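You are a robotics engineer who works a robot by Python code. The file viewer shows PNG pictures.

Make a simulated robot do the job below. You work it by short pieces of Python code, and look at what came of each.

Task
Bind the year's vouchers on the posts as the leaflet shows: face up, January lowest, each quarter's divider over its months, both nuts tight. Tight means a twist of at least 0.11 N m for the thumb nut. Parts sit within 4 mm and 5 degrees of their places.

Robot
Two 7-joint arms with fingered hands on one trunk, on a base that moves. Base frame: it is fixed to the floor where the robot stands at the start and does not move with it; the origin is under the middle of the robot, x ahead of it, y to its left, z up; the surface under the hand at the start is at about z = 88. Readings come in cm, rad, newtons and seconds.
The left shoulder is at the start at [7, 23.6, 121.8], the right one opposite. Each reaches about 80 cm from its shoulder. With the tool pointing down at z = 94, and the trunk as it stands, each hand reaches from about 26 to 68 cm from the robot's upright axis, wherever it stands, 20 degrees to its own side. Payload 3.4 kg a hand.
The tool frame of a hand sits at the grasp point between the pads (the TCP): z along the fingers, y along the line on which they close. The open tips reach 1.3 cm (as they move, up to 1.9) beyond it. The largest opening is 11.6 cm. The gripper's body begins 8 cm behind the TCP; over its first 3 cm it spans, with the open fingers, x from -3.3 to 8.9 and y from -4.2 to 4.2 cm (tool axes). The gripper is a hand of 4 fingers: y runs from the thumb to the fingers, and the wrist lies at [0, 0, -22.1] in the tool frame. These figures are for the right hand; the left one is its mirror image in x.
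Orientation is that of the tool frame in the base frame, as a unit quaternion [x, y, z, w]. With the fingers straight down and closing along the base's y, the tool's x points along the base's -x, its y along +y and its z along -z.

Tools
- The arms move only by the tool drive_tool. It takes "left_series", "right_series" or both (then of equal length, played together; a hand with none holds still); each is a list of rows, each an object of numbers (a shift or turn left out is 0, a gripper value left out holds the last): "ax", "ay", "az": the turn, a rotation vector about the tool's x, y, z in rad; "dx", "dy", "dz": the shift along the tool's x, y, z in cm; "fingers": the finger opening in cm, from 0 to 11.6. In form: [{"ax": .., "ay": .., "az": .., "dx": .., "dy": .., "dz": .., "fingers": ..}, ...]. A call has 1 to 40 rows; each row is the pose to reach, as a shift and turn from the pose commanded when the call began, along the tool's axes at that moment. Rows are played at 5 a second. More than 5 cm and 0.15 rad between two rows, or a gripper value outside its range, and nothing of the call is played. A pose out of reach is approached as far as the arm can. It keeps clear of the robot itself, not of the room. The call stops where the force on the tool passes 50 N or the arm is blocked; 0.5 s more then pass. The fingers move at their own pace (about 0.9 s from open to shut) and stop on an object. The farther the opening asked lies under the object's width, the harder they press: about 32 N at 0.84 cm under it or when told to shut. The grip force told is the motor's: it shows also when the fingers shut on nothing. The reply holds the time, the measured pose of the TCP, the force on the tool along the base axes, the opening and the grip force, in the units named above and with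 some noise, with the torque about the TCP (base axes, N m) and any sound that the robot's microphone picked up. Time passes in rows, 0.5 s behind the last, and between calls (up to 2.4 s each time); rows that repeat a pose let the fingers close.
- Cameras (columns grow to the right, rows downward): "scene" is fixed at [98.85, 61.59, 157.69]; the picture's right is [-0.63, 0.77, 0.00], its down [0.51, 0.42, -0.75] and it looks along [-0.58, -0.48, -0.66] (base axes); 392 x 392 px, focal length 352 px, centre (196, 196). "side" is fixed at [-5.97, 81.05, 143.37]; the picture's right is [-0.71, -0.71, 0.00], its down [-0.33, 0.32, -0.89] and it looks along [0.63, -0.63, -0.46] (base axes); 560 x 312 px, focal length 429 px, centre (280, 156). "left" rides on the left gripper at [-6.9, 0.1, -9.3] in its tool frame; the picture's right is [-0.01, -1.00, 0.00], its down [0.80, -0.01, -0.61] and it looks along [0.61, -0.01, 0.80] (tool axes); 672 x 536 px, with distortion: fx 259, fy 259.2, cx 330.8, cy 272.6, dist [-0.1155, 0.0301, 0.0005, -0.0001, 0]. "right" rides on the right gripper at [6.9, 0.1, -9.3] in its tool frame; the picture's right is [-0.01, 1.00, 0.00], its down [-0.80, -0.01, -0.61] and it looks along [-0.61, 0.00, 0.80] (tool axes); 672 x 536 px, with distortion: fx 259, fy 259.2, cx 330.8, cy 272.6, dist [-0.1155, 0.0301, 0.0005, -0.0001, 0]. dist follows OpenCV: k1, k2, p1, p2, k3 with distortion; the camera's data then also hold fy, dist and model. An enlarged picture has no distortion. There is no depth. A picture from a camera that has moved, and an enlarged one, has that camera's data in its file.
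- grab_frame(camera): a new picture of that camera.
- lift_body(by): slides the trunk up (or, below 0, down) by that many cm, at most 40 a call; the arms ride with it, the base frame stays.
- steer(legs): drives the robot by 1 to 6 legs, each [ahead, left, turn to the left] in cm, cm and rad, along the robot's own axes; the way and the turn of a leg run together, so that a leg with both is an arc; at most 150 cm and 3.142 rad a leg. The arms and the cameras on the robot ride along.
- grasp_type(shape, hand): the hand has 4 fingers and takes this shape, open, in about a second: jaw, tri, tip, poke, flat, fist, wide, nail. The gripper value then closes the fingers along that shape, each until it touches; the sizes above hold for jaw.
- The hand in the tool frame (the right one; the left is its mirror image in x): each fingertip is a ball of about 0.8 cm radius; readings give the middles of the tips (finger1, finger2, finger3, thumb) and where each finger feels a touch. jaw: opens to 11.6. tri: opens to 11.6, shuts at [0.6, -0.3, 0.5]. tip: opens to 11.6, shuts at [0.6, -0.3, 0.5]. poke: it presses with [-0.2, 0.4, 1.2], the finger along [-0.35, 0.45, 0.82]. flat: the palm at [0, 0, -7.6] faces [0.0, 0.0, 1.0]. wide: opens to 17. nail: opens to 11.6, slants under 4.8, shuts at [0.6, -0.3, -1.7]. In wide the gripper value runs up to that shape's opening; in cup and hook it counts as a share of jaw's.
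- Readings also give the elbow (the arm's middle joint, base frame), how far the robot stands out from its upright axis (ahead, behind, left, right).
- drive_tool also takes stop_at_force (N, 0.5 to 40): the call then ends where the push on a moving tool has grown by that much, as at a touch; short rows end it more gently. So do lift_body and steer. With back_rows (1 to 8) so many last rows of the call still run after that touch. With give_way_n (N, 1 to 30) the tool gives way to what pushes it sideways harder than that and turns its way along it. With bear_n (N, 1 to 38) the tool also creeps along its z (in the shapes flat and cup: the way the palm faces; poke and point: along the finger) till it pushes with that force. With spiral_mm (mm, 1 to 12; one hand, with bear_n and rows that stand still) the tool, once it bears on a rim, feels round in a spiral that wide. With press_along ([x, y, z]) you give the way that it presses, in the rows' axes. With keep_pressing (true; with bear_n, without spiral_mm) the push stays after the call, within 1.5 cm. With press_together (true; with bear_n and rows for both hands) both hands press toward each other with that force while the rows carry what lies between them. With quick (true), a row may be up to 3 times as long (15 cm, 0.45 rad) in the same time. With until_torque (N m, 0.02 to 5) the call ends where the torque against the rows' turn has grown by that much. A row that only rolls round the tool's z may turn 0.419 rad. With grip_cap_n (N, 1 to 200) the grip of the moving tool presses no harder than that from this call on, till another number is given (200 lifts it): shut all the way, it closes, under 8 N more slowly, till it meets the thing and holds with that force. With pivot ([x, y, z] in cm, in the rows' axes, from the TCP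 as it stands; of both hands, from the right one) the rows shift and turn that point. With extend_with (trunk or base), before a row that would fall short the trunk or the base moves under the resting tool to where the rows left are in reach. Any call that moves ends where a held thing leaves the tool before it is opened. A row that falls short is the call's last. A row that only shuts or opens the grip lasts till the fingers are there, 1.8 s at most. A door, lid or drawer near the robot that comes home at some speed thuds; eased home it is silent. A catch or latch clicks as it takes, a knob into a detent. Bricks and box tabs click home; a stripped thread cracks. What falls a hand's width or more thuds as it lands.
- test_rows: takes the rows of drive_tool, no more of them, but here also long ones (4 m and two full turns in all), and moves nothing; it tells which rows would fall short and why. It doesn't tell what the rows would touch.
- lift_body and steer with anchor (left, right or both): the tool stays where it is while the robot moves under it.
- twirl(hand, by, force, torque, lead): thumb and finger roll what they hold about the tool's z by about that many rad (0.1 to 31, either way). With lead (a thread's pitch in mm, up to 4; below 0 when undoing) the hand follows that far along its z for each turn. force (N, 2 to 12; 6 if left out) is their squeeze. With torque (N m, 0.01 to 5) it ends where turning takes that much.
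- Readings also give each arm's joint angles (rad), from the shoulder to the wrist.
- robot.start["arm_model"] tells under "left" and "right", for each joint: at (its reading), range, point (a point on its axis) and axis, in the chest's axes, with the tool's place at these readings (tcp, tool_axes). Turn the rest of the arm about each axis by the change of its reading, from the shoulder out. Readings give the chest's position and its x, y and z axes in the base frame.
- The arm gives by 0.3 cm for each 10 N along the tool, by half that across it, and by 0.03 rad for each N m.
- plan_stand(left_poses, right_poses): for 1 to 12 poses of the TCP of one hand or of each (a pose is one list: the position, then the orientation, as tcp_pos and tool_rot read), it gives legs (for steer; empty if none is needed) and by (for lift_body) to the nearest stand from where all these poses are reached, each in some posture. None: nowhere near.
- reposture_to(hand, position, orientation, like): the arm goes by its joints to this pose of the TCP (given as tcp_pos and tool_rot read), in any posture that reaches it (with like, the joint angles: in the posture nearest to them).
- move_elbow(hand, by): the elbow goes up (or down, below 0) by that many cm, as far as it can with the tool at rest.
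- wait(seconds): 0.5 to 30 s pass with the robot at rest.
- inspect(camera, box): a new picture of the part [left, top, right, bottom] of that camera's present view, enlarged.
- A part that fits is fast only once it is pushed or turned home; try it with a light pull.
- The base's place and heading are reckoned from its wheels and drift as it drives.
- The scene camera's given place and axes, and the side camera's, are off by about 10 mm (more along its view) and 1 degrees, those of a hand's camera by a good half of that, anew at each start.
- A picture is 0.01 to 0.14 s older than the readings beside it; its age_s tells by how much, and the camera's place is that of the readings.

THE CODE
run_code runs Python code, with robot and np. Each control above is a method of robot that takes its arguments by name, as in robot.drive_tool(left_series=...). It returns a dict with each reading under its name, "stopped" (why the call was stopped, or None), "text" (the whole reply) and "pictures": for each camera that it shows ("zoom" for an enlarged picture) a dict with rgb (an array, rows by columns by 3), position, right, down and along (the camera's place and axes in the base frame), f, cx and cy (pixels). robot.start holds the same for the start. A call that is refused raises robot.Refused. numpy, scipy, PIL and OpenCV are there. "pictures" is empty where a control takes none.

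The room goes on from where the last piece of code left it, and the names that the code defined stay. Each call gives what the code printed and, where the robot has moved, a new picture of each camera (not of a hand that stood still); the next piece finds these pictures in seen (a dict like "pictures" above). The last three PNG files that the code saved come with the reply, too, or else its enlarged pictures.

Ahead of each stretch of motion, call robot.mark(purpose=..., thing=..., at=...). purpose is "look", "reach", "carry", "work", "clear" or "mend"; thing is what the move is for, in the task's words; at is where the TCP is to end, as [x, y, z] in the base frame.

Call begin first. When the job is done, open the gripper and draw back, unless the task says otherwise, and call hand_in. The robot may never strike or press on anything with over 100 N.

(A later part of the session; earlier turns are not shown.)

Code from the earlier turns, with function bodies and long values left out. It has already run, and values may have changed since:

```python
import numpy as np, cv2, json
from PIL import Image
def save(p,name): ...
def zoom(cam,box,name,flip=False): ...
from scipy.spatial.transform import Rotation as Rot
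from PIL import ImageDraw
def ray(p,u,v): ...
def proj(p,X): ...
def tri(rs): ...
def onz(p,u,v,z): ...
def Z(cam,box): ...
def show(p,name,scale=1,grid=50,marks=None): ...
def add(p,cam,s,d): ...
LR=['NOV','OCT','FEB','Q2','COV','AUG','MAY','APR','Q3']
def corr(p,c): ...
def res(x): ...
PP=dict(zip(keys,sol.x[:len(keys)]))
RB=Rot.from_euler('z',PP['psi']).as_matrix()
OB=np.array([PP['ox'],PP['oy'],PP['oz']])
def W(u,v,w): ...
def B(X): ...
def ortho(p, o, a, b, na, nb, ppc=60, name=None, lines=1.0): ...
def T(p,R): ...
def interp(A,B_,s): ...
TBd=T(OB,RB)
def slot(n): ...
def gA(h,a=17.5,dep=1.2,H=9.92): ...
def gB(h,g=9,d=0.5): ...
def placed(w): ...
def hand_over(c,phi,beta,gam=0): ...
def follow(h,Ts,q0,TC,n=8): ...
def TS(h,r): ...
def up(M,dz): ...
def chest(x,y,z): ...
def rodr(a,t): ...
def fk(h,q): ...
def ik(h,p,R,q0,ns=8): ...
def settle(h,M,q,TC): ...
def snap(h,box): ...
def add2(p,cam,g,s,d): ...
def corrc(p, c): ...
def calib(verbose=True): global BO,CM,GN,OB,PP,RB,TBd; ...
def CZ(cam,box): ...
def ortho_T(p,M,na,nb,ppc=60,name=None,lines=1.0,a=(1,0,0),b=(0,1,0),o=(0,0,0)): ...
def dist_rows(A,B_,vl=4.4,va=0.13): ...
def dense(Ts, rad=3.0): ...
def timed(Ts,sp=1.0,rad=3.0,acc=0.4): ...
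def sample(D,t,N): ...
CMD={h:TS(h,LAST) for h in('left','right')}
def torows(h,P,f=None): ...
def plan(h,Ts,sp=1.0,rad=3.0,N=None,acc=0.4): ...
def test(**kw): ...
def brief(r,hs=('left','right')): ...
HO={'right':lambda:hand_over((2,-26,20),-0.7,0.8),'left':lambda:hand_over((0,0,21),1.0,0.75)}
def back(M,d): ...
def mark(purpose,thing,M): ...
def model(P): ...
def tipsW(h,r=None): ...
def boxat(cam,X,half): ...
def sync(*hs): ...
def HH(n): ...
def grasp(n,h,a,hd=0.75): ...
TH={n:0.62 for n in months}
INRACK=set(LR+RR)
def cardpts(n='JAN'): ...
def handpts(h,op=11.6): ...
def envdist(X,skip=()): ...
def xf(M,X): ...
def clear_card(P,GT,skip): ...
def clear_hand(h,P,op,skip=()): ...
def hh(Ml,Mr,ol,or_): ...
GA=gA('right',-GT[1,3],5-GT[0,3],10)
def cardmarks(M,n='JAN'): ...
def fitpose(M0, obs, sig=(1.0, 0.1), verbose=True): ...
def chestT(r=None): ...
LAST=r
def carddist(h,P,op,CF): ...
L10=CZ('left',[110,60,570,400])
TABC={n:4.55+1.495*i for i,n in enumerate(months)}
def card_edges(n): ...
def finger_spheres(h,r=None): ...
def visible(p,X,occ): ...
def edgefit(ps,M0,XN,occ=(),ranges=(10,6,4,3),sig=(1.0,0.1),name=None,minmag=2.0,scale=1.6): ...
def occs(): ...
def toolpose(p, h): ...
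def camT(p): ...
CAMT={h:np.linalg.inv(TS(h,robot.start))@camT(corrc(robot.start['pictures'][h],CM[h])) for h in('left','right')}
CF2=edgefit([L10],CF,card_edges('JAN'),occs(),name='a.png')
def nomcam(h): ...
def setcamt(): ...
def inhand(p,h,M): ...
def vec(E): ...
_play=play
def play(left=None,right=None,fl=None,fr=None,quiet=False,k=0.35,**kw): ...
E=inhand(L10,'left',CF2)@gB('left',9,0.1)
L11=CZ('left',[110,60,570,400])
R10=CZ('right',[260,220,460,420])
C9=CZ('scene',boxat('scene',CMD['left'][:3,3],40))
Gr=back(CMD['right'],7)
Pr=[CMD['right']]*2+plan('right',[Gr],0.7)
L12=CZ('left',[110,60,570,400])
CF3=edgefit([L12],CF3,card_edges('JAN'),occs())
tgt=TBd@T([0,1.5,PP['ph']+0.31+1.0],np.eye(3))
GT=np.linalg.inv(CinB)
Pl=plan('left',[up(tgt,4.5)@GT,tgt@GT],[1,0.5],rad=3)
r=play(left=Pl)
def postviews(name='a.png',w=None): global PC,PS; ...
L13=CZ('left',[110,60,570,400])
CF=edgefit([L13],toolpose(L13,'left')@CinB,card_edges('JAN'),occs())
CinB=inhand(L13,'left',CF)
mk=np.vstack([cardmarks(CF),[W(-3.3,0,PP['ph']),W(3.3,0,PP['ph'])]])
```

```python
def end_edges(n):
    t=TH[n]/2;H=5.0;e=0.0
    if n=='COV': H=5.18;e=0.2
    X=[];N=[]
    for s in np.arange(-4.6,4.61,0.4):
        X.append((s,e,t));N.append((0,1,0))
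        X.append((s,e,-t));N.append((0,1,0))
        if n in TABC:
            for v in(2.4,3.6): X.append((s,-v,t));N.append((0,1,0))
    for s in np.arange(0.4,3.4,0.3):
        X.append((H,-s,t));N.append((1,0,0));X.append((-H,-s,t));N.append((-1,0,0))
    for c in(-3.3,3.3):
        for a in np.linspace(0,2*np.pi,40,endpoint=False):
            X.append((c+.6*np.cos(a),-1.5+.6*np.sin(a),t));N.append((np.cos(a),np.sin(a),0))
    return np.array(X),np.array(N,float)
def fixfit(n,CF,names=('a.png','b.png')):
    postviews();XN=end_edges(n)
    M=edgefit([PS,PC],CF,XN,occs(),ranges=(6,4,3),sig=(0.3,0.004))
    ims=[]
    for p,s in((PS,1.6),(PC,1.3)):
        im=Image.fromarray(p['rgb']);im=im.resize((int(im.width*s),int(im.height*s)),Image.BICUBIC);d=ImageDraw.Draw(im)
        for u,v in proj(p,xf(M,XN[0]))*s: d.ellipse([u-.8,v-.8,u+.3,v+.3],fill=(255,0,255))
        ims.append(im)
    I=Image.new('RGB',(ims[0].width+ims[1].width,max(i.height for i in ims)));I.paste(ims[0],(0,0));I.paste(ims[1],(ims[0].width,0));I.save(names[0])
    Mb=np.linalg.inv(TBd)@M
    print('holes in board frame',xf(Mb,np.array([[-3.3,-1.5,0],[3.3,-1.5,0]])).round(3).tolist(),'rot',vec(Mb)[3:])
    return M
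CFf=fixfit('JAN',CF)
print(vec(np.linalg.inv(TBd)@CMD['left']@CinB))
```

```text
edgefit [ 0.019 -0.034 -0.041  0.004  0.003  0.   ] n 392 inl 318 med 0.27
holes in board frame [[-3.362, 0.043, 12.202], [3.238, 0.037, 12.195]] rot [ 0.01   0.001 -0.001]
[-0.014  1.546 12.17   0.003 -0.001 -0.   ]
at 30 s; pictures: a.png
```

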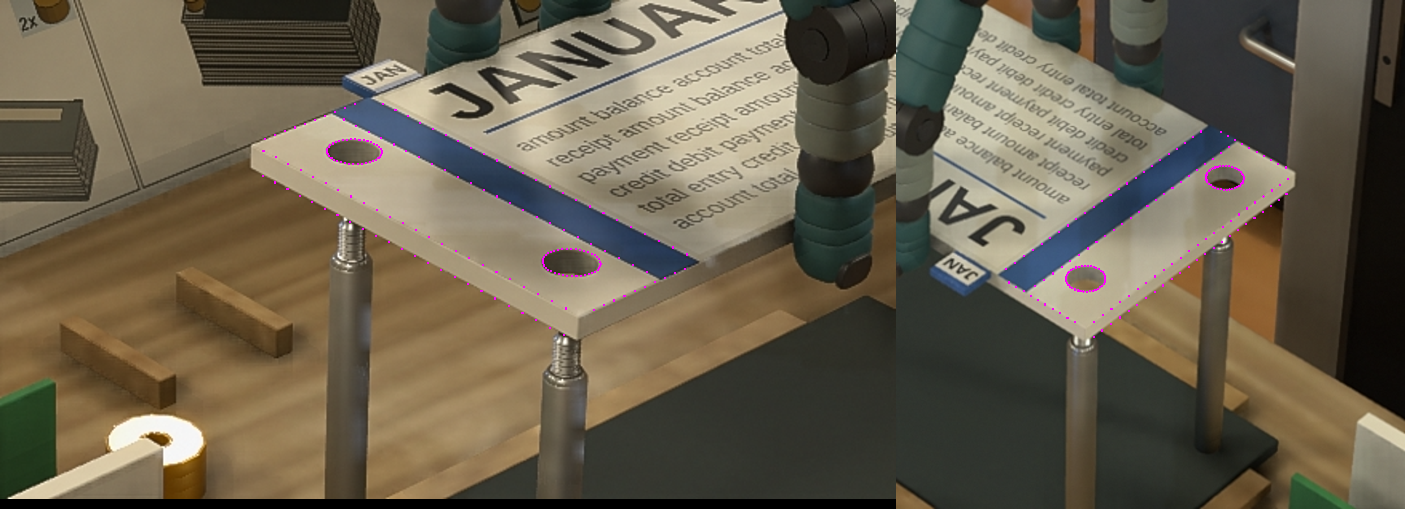

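```python
def placed(w): return TBd@T([0,1.5,w],np.eye(3))
def cardgoal(h,M,w): return placed(w)@np.linalg.inv(M)@CMD[h]
CFm=T(CFf[:3,3],interp(CF,CFf,0.5)[:3,:3])
g1,g2,g3=[cardgoal('left',CFm,w) for w in(11.5,8.5,1.75)]
Pl=plan('left',[g1,g2,g3],[0.12,0.12,0.12],rad=0.3)
print(len(Pl))
r=play(left=Pl,stop_at_force=3)
def stackviews():
    c=W(0,-9,3)
    a=CZ('side',boxat('side',c,(70,40)));b=CZ('scene',boxat('scene',c,52));show(a,'a.png',2,0);show(b,'b.png',2.3,0)
    return a,b
stackviews();
```

```text
20
t=34.6 stopped=None
 left B[-0.12 -7.52  1.88] err[-0.09 -0.01 -0.  ] [-0.002  0.002 -0.002] F[0.0, -0.4, -0.7] Tq[0.02, 0.0, -0.07] gap 10.27/14.4N q[ 1.24  0.67 -1.72  1.91  1.19 -1.33  1.31]
 left_touch: [[-1.91, 5.07, 0.29], [1.87, 5.0, 0.3], [1.87, -5.11, 0.25], [-1.85, -5.01, 0.24]] / left joints allow a turn about the tool's z of: [4.363, -1.745]
at 35 s; pictures: scene, left, side, a.png, b.png
```

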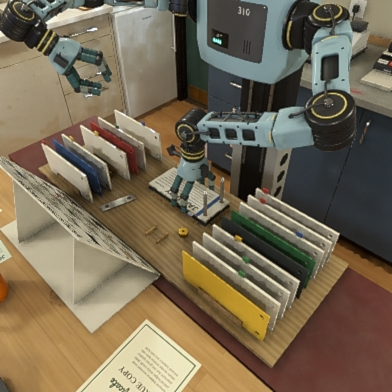

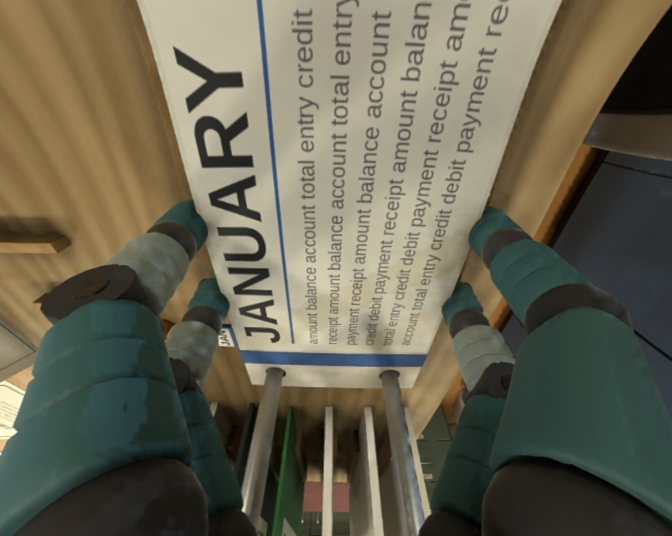

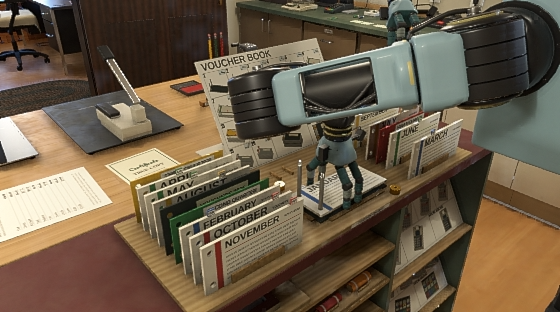

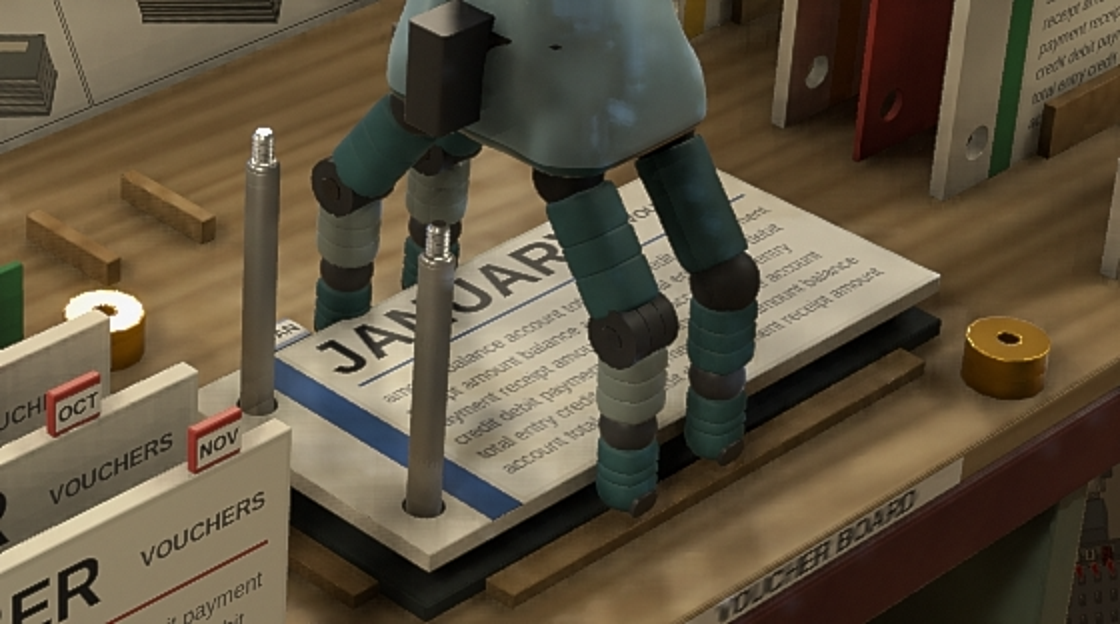

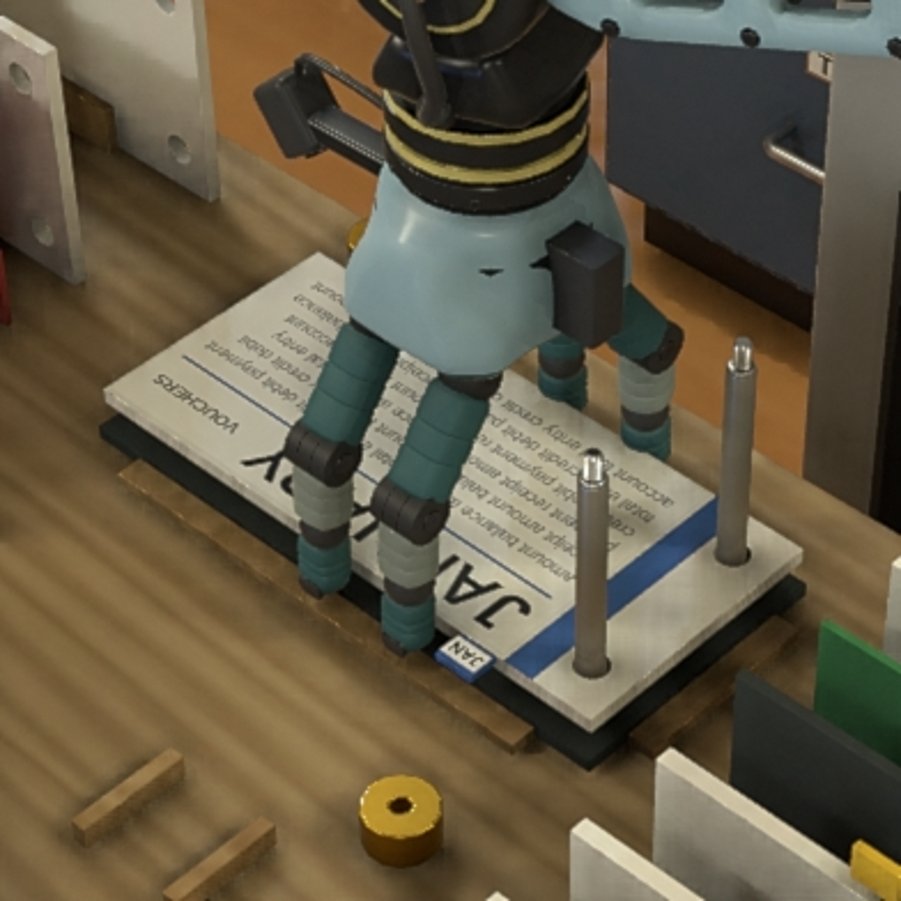

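```python
mark('clear','January voucher',up(CMD['left'],12))
r=play(left=[CMD['left']]*2,fl=11.4)
G=grasp('FEB','left',18.0,0.9)
mark('reach','February voucher',G)
a=CMD['left'].copy();a[2,3]=OB[2]+15.5
b=G.copy();b[2,3]=OB[2]+15.5
Pl=plan('left',[a,b,up(G,2.6)],[0.9,1,0.5],rad=[0,4,2.5,0])
f=[11.4]*2+list(np.linspace(10,1.3,6))+[1.3]*(len(Pl)-8)
print(len(Pl),test(left=Pl),np.array([clear_hand('left',[M],o)[0] for M,o in zip(Pl,f)]))
r=play(left=Pl,fl=f)
stackviews()
L14=CZ('left',[230,60,440,450]);show(L14,'c.png',1.5,50,cardmarks(slot('FEB')))
```

```text
t=35.9 stopped=None
 left B[-0.11 -7.53  1.9 ] err[-0.05 -0.02  0.02] [-0.001  0.001 -0.001] F[0.2, 0.1, -0.2] Tq[0.0, -0.02, -0.03] gap 11.46/0.1N q[ 1.24  0.68 -1.72  1.91  1.19 -1.33  1.31]
 left joints allow a turn about the tool's z of: [4.363, -1.745]
11 every row is in reach
left fingertips at the last pose, as now bent (base frame): [[52.3, 32.5, 101.1], [52.6, 36.3, 101.1], [39.8, 37.1, 101.1], [39.5, 33.3, 101.1]] [3.373 4.024 4.568 4.509 3.312 3.07  3.552 3.29  2.865 1.097 0.397]
t=39.2 stopped=None
 left B[-0.01 12.43 12.17] err[-0.1  -0.02  0.08] [0.006 0.    0.007] F[-0.3, 0.0, -0.7] Tq[-0.04, 0.0, -0.02] gap 1.17/0.1N q[ 1.37  1.34 -1.55  2.11  1.44 -1.45  0.79]
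 left joints allow a turn about the tool's z of: [3.665, -2.094]
at 39 s; pictures: scene, left, side, a.png, b.png, c.png
```

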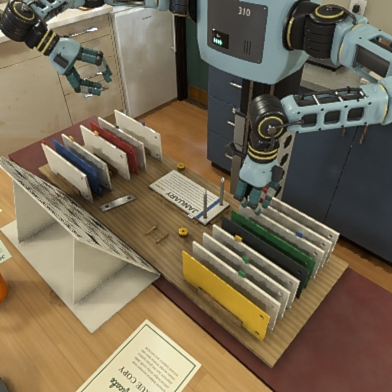

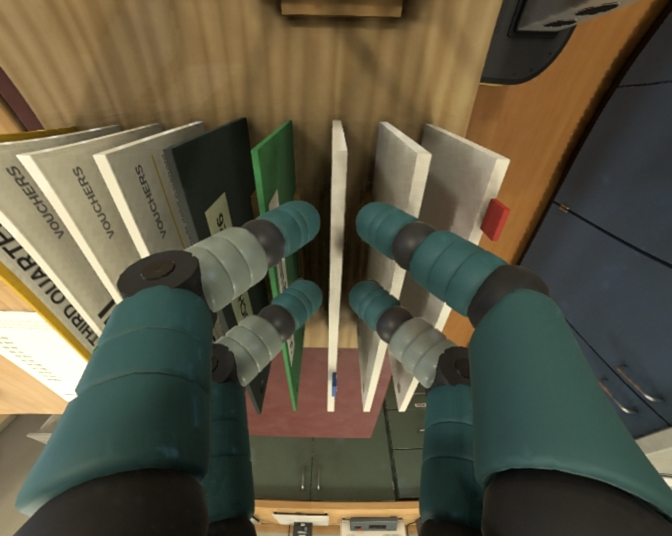

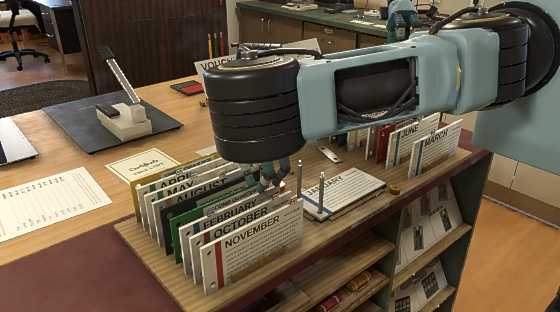

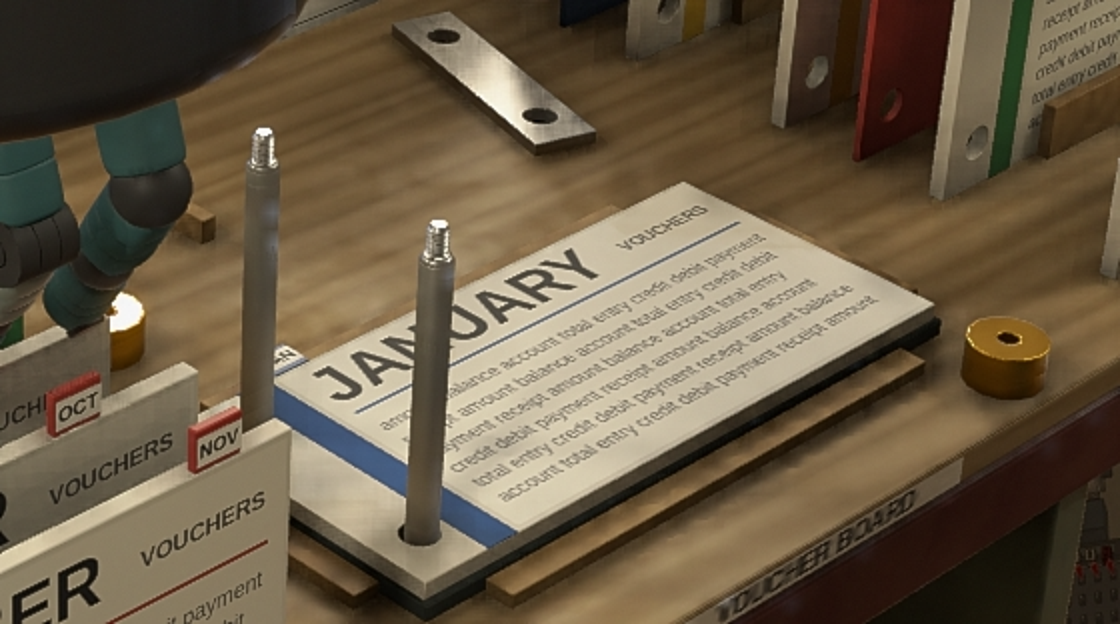

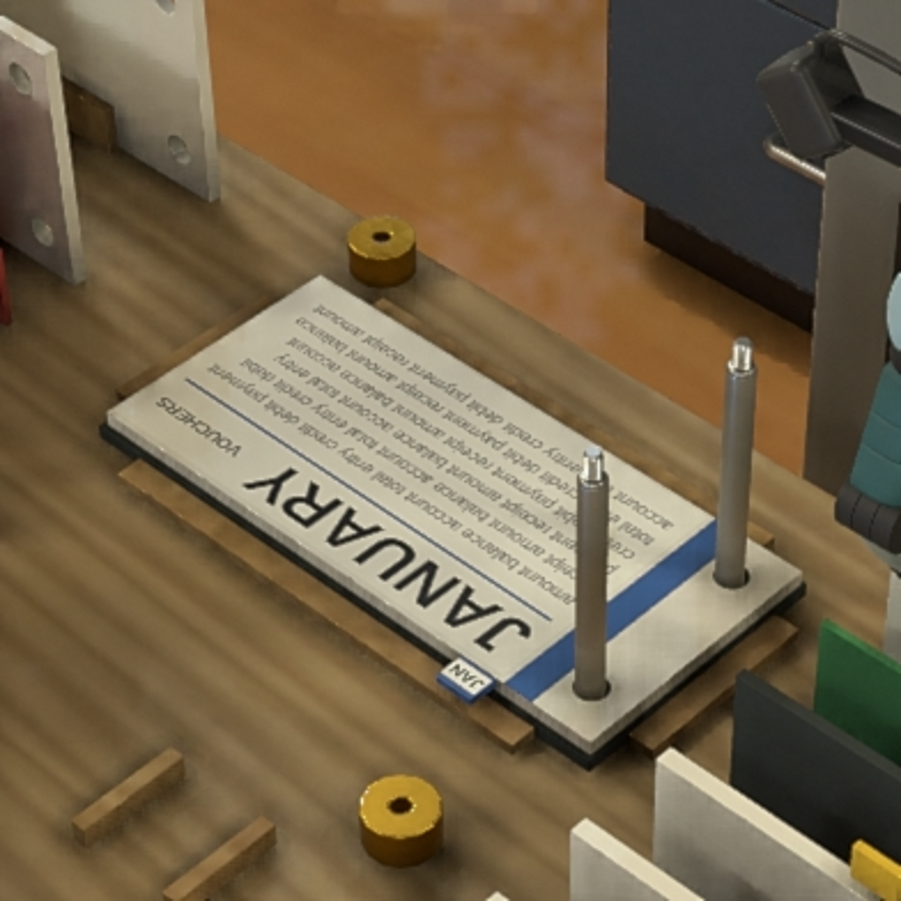

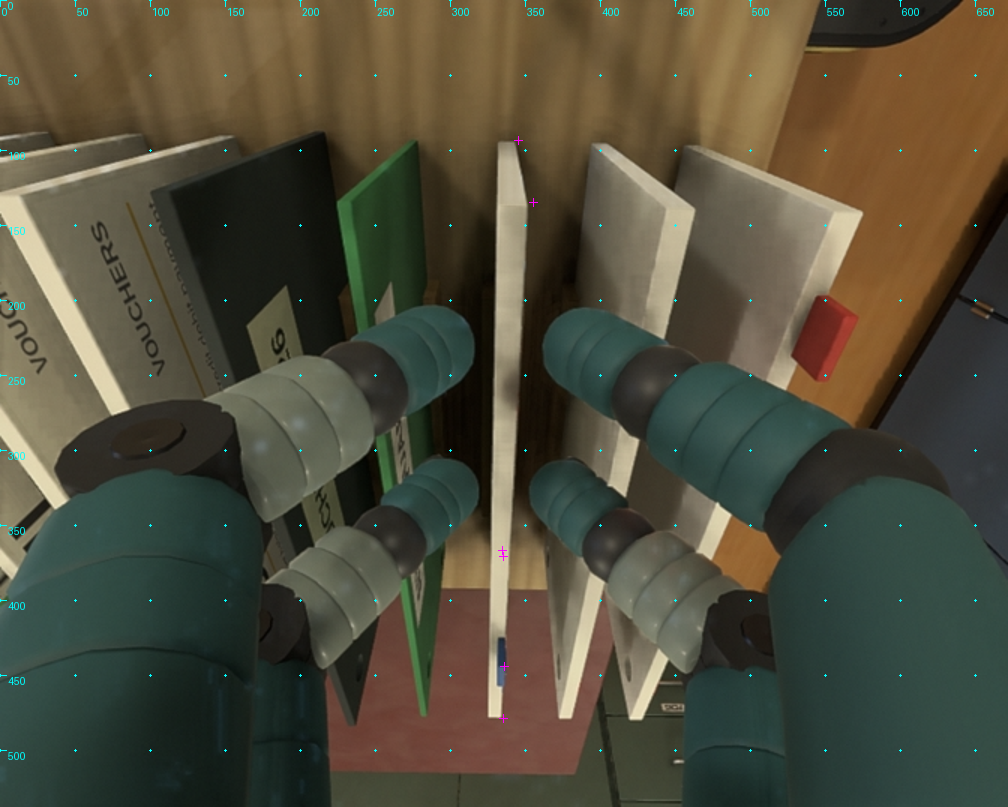

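```python
STACK=[('JAN',PP['plz']+0.62)]
AG={'JAN':(16.7,9),'FEB':(18.0,10.2),'MAR':(18.8,11.6),'Q1':(16.6,9),'APR':(19.4,12.9),'MAY':(15.0,6.5),'JUN':(16,7.9),'Q2':(16.5,9),'JUL':(17,9),'AUG':(17,9),'SEP':(16.5,9),'Q3':(17.5,9.5),'OCT':(15.5,8.3),'NOV':(16.5,9),'DEC':(16.5,9),'Q4':(16.5,9),'COV':(16.5,9)}
NAME=dict(JAN='January voucher',FEB='February voucher',MAR='March voucher',APR='April voucher',MAY='May voucher',JUN='June voucher',JUL='July voucher',AUG='August voucher',SEP='September voucher',OCT='October voucher',NOV='November voucher',DEC='December voucher',Q1='first quarter divider',Q2='second quarter divider',Q3='third quarter divider',Q4='fourth quarter divider',COV='cover')
def AB(n): return ('left','right') if n in LR else ('right','left')
def mv(h,P,f=None,**kw): return play(**{h:P,'f'+h[0]:f},**kw)
def pinch(n,G):
    A,Bh=AB(n);global GA
    r=mv(A,plan(A,[G],0.15),stop_at_force=4,grip_cap_n=25,quiet=True)
    if r['stopped']: brief(r,[A]);raise RuntimeError('stopped on the way down')
    r=mv(A,[CMD[A]]*3,0)
    GT=np.linalg.inv(slot(n))@CMD[A];print('grip in card',GT[:3,3])
    GA=gA(A,-GT[1,3],HH(n)/2-GT[0,3],HH(n))
    assert len(r[A+'_touch'])==4 and r[A+'_finger_force']>15
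pinch('FEB',up(CMD['left'],-2.6))
def droop(A,ang=0.03):
    # the card's expected sag in the pinch, about its long axis through the tips
    p=np.array([GA[0,3]-0.4,0,0]);R=Rot.from_rotvec([0,-ang,0]).as_matrix();return T(p-R@p,R)
def plan_present(n,viaB=(),spB=1.0):
    A,Bh=AB(n);Hh=HO[A]();a,g=AG[n]
    PA=plan(A,[up(CMD[A],3),up(CMD[A],13.5),Hh@GA],[0.4,0.9,1],rad=[0,1,2.5,0])
    GB_=Hh@droop(A)@gB(Bh,g,0.1)
    PB=plan(Bh,list(viaB)+[back(GB_,7),back(GB_,2.4)],[spB]*len(viaB)+[spB,0.5],rad=3)
    d=max(len(PA)+2-len(PB),0);PB=[CMD[Bh]]*d+PB;PA=PA+[PA[-1]]*(len(PB)-len(PA))
    iG=np.linalg.inv(GA)
    print(len(PA),'card/env',clear_card(PA,GA,[n]).min().round(1),'B/env',clear_hand(Bh,PB,11.6).min().round(1),
      'B/card',min(carddist(Bh,[Mb],11.6,Ma@iG)[0] for Ma,Mb in zip(PA,PB)).round(1),
      'hands',min((hh(Ma,Mb,.6,11.6) if A=='left' else hh(Mb,Ma,11.6,.6)) for Ma,Mb in zip(PA,PB)).round(1))
    print(test(**{A:PA,Bh:PB}).split('\n')[0])
    return PA,PB
PA,PB=plan_present('FEB')
TC=T(LAST['chest position'],RB)
for h,P in(('left',PA),('right',PB)):
    Q,e,m=follow(h,[CMD[h]]+P,LAST[h+'_joint angles'],TC,1);print(h,e,m.round(2),Q[-1].round(2),np.abs(np.diff(Q,axis=0)).max(0).round(2),np.abs(Q[:,5]).min())
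```

```text
t=42.1 stopped=None
 left B[ 0.04 12.51  9.66] err[-0.01  0.05  0.08] [0.002 0.    0.002] F[-0.2, 0.5, 0.7] Tq[0.03, -0.07, -0.05] gap 0.09/24.9N q[ 1.32  1.32 -1.58  2.09  1.39 -1.39  0.79]
 left_touch: [[-1.89, 0.39, 0.4], [1.87, 0.43, 0.5], [1.91, -0.28, 0.39], [-1.89, -0.19, 0.38]] / left joints allow a turn about the tool's z of: [3.665, -2.094]
grip in card [  4.621 -17.963   0.034]
21 card/env 1.6 B/env 6.2 B/card 1.3 hands 2.1
every row is in reach
left 3.509755265369563e-05 [1.48 1.19 1.16 0.39 0.76 0.2  1.36] [ 1.28  0.79 -1.12  1.35  2.08 -1.77  1.64] [0.1  0.08 0.11 0.09 0.08 0.09 0.1 ] 1.4434397684849885
right 3.623577623580585e-05 [1.26 0.63 0.92 0.31 0.49 0.2  1.67] [ 1.49  0.22 -1.61  2.06 -2.37  1.03  1.05] [0.05 0.05 0.05 0.08 0.13 0.06 0.03] 1.0334020385568001
at 42 s; pictures: scene, left, side
```

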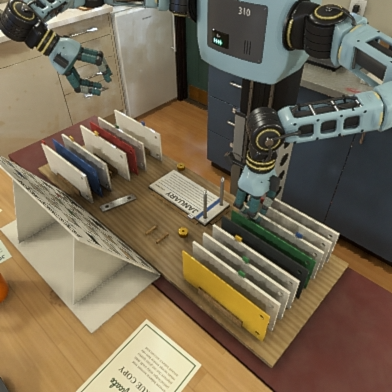

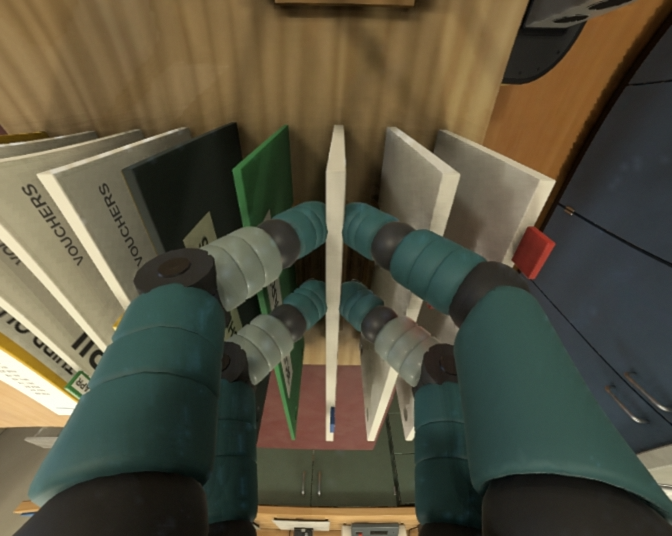

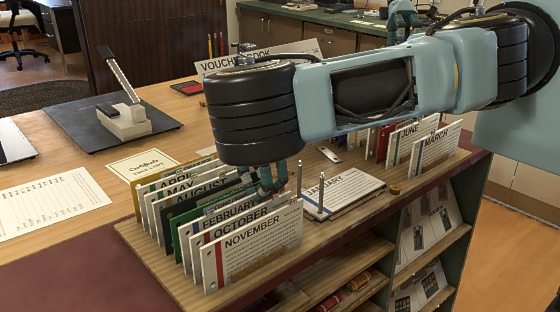

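```python
def present(n,PA,PB):
    A,Bh=AB(n);global CF,E_
    mark('carry',NAME[n],PA[-1])
    r=play(**{A:PA,Bh:PB,'f'+Bh[0]:11.6});INRACK.discard(n)
    assert not r['stopped']
    look_card(n)
def look_card(n):
    A,Bh=AB(n);global CF,E_
    p=CZ(Bh,[110,60,570,400])
    C0=toolpose(p,Bh)@np.linalg.inv(CMD[Bh])@CMD[A]@np.linalg.inv(GA)@droop(A)
    CF=edgefit([p],C0,card_edges(n),occs(),ranges=(12,8,5,3,3),name='a.png',scale=1.3)
    E_=inhand(p,Bh,CF)@gB(Bh,AG[n][1],0.1);print('move in',vec(E_))
present('FEB',PA,PB)
```

```text
t=47.6 stopped=None
 left B[ 7.61 -1.11 24.35] err[-0.04  0.05 -0.03] [-0.008 -0.001 -0.005] F[-0.5, 0.0, -1.0] Tq[-0.01, -0.07, 0.0] gap 0.14/24.9N q[ 1.45  0.84 -1.38  1.37  2.23 -1.66  1.58]
 right B[-1.53 -1.08 22.52] err[ 0.02  0.04 -0.05] [-0.003  0.002 -0.002] F[-0.1, 0.8, -0.1] Tq[-0.01, 0.03, 0.01] gap 11.58/0.0N q[ 1.79  0.18 -1.83  2.07 -2.34  0.84  1.3 ]
 left_touch: [[-1.86, 0.39, 0.48], [1.87, 0.43, 0.5], [1.89, -0.22, 0.44], [-1.87, -0.18, 0.4]] / left joints allow a turn about the tool's z of: [4.712, -1.571] / right joints allow a turn about the tool's z of: [2.793, -5.411]
edgefit [-0.716  0.062  0.367 -0.     0.056  0.028] n 287 inl 268 med 0.24
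move in [-0.086  0.422  2.042 -0.056  0.002 -0.029]
at 48 s; pictures: scene, right, left, side, a.png
```

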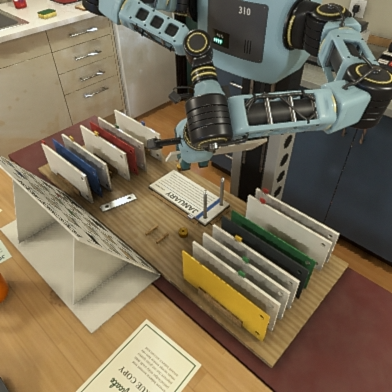

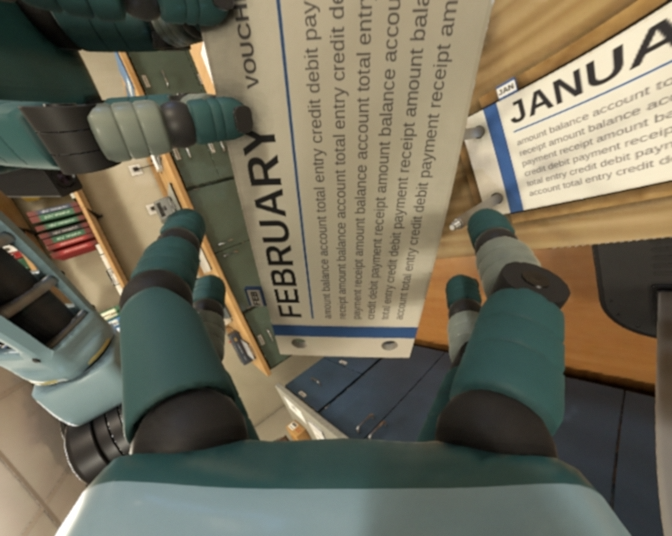

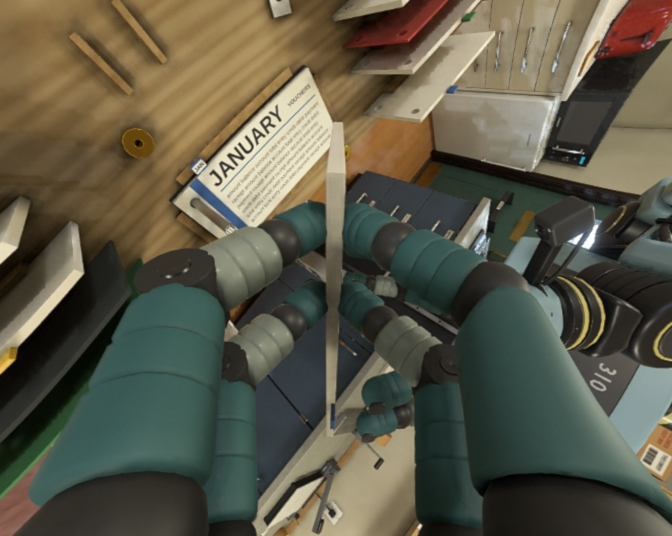

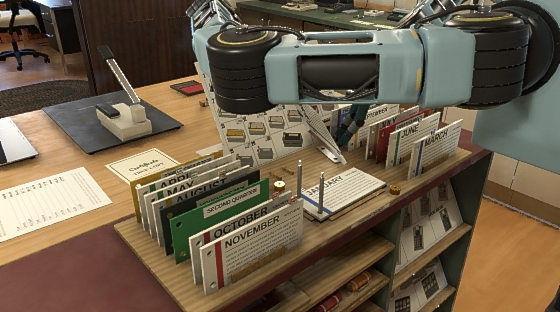

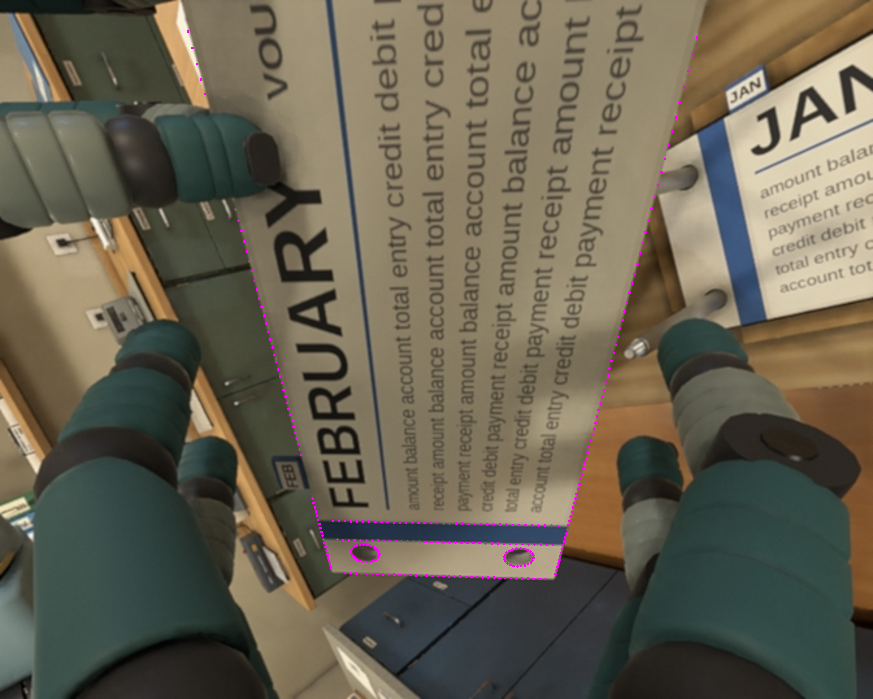

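```python
def take(n):
    A,Bh=AB(n);global CinB
    G=CMD[Bh]@E_
    mark('reach',NAME[n],G)
    P=plan(Bh,[G],0.3)
    r=mv(Bh,P+[G]*3,[11.6]*len(P)+[8.5]*3,grip_cap_n=14)
    tc=r.get(Bh+'_touch');print(tc)
    p=CZ(Bh,[110,60,570,400])
    M=edgefit([p],toolpose(p,Bh)@np.linalg.inv(gB(Bh,AG[n][1],0.1)),card_edges(n),occs(),name='a.png',scale=1.3)
    CinB=inhand(p,Bh,M);print('in hand',vec(CinB@gB(Bh,AG[n][1],0)))
    assert not r['stopped'] and len(tc)==4 and all(t is not None and abs(abs(t[1])-HH(n)/2)<0.4 for t in tc)
take('FEB')
def plan_carry(n,nxt):
    # A lets go and goes on; B carries to above the posts
    A,Bh=AB(n);GT=np.linalg.inv(CinB);tgt=placed(PP['ph']+TH[n]/2+1.0)
    wa=[back(CMD[A],6)];spa=[0.7];op=3.0
    if nxt and AB(nxt)[0]==A:
        G=grasp(nxt,A,AG[nxt][0],0.9);wa+=[up(G,8),up(G,2.6)];spa+=[1,0.5]
    PA=[CMD[A]]*2+plan(A,wa,spa,rad=3)
    PB=[CMD[Bh]]*5+plan(Bh,[up(tgt,4)@GT,tgt@GT],[1,0.5],rad=3)
    N=max(len(PA),len(PB));PA+=[PA[-1]]*(N-len(PA));PB+=[PB[-1]]*(N-len(PB))
    fa=[3.0]*N if len(wa)==1 else [3.0]*7+[1.3]*(N-7)
    print(N,'card/env',clear_card(PB,GT,[]).min().round(1),'B/env',clear_hand(Bh,PB,10).min().round(1),'A/env',clear_hand(A,PA,1.5).min().round(1),
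      'A/card',np.array([carddist(A,[Ma],3,Mb@CinB)[0] for Ma,Mb in zip(PA,PB)]).round(1),
      'hands',min((hh(Ma,Mb,3,10) if A=='left' else hh(Mb,Ma,10,3)) for Ma,Mb in zip(PA,PB)).round(1))
    print(test(**{A:PA,Bh:PB}).split('\n')[0])
    return PA,PB,fa
PA,PB,fa=plan_carry('FEB','MAR')
```

```text
t=49.8 stopped=None
 right B[-1.01  0.11 20.96] err[-0.07  0.11  0.08] [ 0.007 -0.002 -0.003] F[-0.7, 0.4, -0.1] Tq[0.01, 0.02, -0.01] gap 9.97/13.8N q[ 1.8   0.11 -1.86  1.98 -2.27  0.81  1.24]
 left_touch: [[-1.88, 0.37, 0.39], [1.87, 0.45, 0.35], [1.92, -0.18, 0.47], [-1.95, -0.28, 0.35]] / right_touch: [[1.92, 4.95, 0.34], [-1.95, 5.0, 0.29], [-1.89, -5.06, 0.28], [1.83, -5.04, 0.24]] / right joints allow a turn about the tool's z of: [2.793, -2.269]
[[1.92, 4.95, 0.34], [-1.95, 5.0, 0.29], [-1.89, -5.06, 0.28], [1.83, -5.04, 0.24]]
edgefit [ 0.045  0.057 -0.131 -0.004  0.006 -0.007] n 258 inl 231 med 0.24
in hand [-0.057  0.025  0.19  -0.006  0.004  0.007]
19 card/env 1.8 B/env 4.6 A/env 11.1 A/card [ 1.1  1.1  1.1  2.2  4.1  5.2  6.   7.   7.9  8.6  9.   9.2  9.3  9.4  9.8 10.5 11.5 13.4 14.4] hands 2.3
every row is in reach
at 50 s; pictures: scene, right, side, a.png
```

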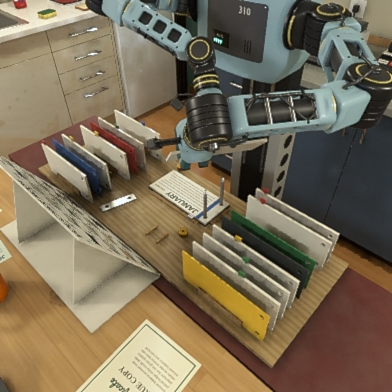

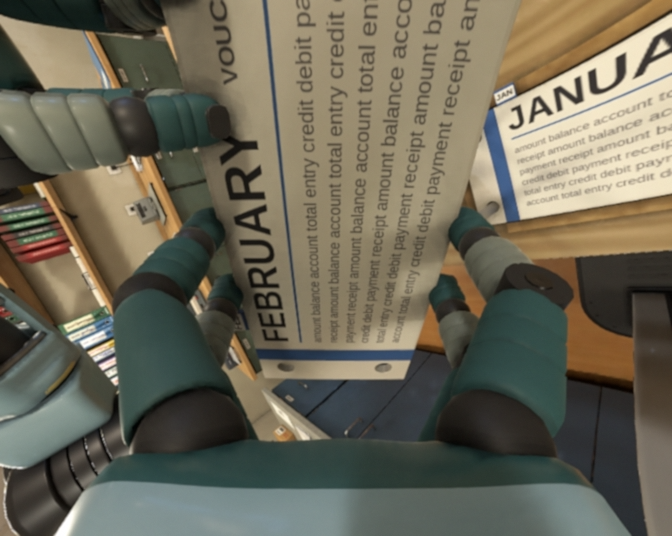

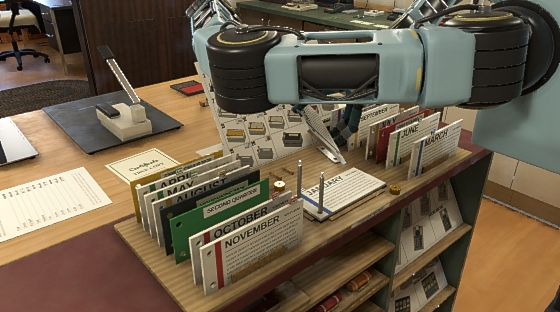

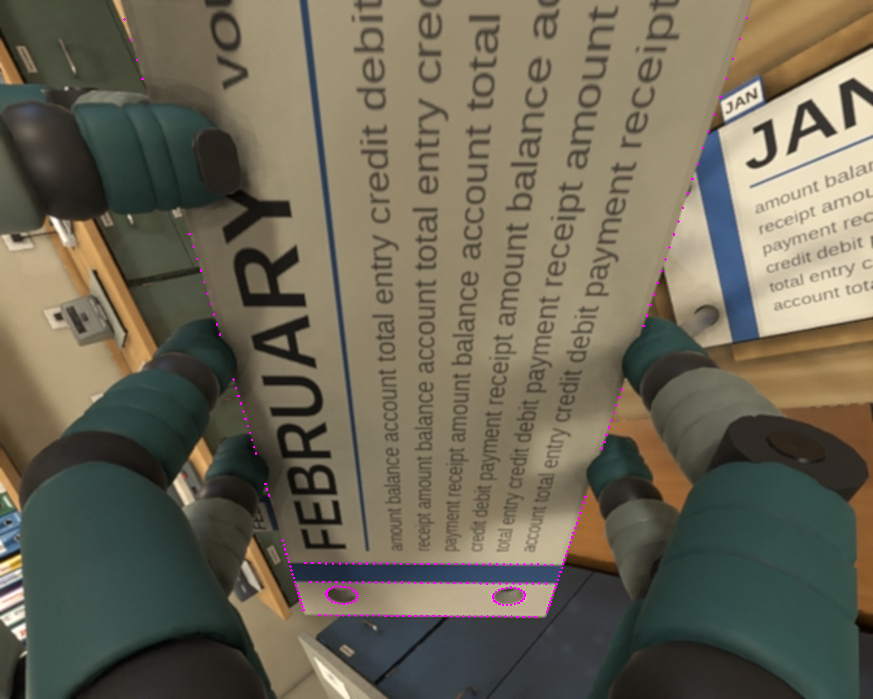

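```python
def carry(n,PA,PB,fa):
    A,Bh=AB(n)
    mark('carry',NAME[n],placed(STACK[-1][1]+0.6)@np.linalg.inv(CinB))
    r=play(**{A:PA,Bh:PB,'f'+A[0]:fa})
    assert not r['stopped']
    aim(n)
def aim(n):
    A,Bh=AB(n);global CinB,CFm
    p=CZ(Bh,[110,60,570,400])
    CF=edgefit([p],toolpose(p,Bh)@CinB,card_edges(n),occs());CinB=inhand(p,Bh,CF);print('in hand',vec(CinB@gB(Bh,AG[n][1],0)))
    CFc=CMD[Bh]@CinB
    print('by hand camera',vec(np.linalg.inv(TBd)@CF),'by command',vec(np.linalg.inv(TBd)@CFc))
    C0=interp(CF,CFc,0.5)
    CFf=fixfit(n,C0,('b.png',))
    CFm=T(CFf[:3,3],interp(C0,CFf,0.5)[:3,:3])
carry('FEB',PA,PB,fa)
```

```text
t=55.6 stopped=None
 left B[ 9.78  2.16 28.62] err[-0.07 -0.14 -0.13] [-0.004  0.002 -0.002] F[0.8, 0.5, 0.9] Tq[-0.04, -0.03, -0.01] gap 3.10/0.1N q[ 1.54  0.8  -1.38  1.17  2.25 -1.82  1.52]
 right B[ 0.01 -8.8  12.3 ] err[-0.02 -0.04 -0.03] [-0.002 -0.001 -0.001] F[-0.3, 0.4, 0.4] Tq[0.0, 0.0, 0.0] gap 9.99/14.0N q[ 1.64 -0.03 -1.82  1.5  -1.49  1.32  1.5 ]
 right_touch: [[1.88, 4.96, 0.61], [-1.86, 4.96, 0.44], [-1.86, -5.02, 0.67], [1.88, -5.0, 0.71]] / left joints allow a turn about the tool's z of: [4.538, -1.571] / right joints allow a turn about the tool's z of: [1.571, -4.363]
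edgefit [-0.002 -0.044  0.075  0.05  -0.001  0.001] n 277 inl 252 med 0.25
in hand [-0.024  0.016  0.627 -0.005 -0.046  0.006]
by hand camera [-0.059  1.385 12.141  0.048 -0.002  0.   ] by command [-0.006  1.442 12.192  0.049 -0.001  0.001]
edgefit [ 0.038 -0.158 -0.043 -0.005  0.001  0.   ] n 392 inl 297 med 0.36
holes in board frame [[-3.292, -0.243, 12.047], [3.307, -0.237, 12.055]] rot [ 0.043 -0.001  0.001]
at 56 s; pictures: scene, right, left, side, b.png
```

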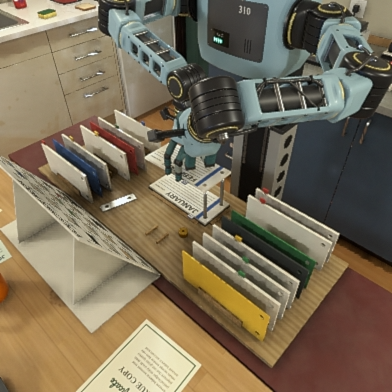

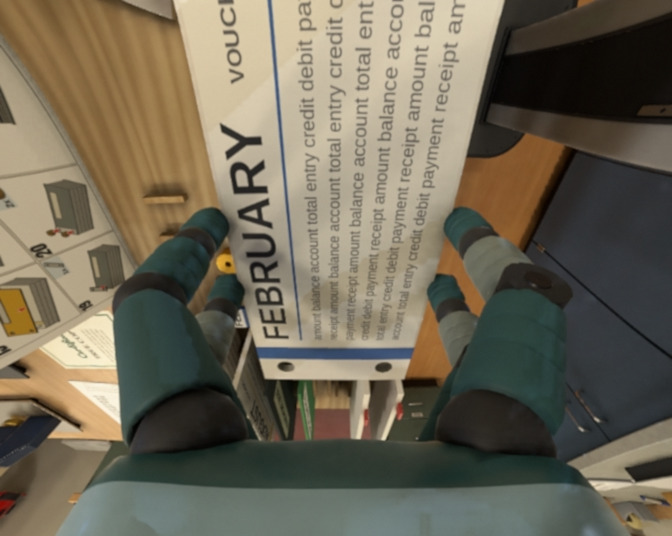

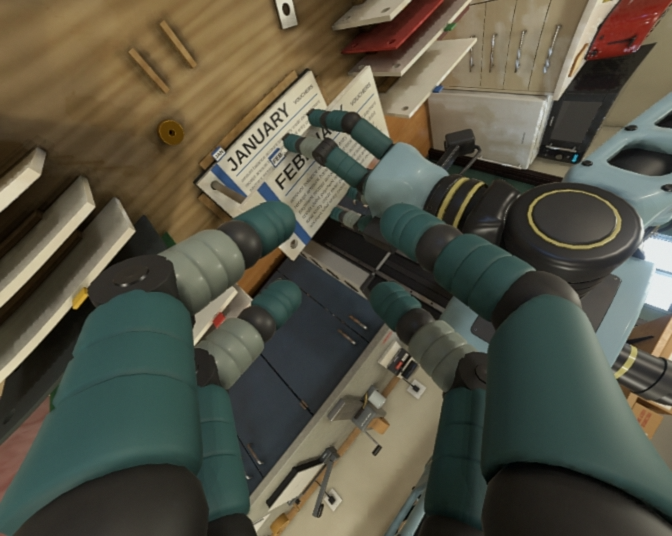

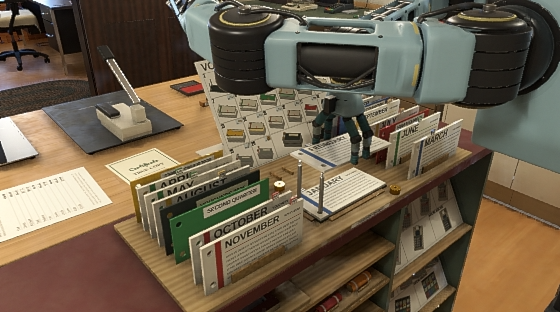

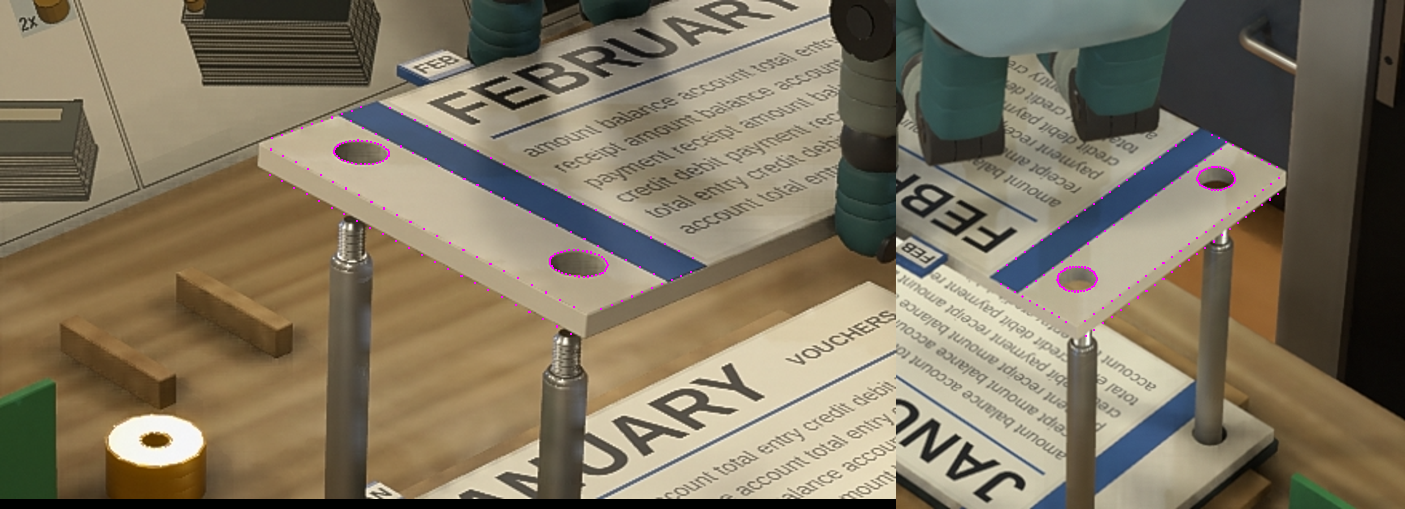

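```python
def lower(n,gap=0.15):
    A,Bh=AB(n);top=STACK[-1][1];t=TH[n]
    zmid=(CinB@gB(Bh,AG[n][1],0))[2,3]
    wf=max(top+t/2+gap,0.55+1.36-zmid)
    w0=PP['ph']+t/2
    ws=[w0+0.5]+([w0-2.2] if wf<w0-3 else [])+[wf]
    P=plan(Bh,[cardgoal(Bh,CFm,w) for w in ws],0.12,rad=0.3)
    print('lower to',round(wf,2),'rows',len(P))
    r=mv(Bh,P,stop_at_force=3)
    p=CZ(Bh,[110,60,570,400])
    M=edgefit([p],toolpose(p,Bh)@CinB,card_edges(n),occs(),name='c.png',scale=1.3);C2_=inhand(p,Bh,M);print('in hand',vec(C2_@gB(Bh,AG[n][1],0)),'on board',vec(np.linalg.inv(TBd)@M))
    return r
r=lower('FEB');stackviews();
```

```text
lower to 1.55 rows 22
t=60.6 stopped=None
 right B[-0.08 -8.46  2.16] err[-0.08  0.05 -0.06] [-0.001  0.002  0.001] F[0.3, 0.9, -0.6] Tq[-0.06, -0.04, 0.03] gap 10.00/13.6N q[ 1.45 -0.14 -1.97  1.29 -1.59  1.21  1.46]
 right_touch: [[2.0, 5.05, 0.61], [-1.82, 5.06, 0.43], [-1.88, -5.08, 0.61], [1.93, -4.91, 0.73]] / right joints allow a turn about the tool's z of: [1.571, -4.363]
edgefit [-0.005 -0.001 -0.042 -0.002  0.003 -0.001] n 272 inl 257 med 0.24
in hand [-0.024  0.033  0.646 -0.008 -0.044  0.007] on board [-0.109  1.657  1.42   0.001  0.005 -0.001]
at 61 s; pictures: scene, right, side, c.png, a.png, b.png
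```

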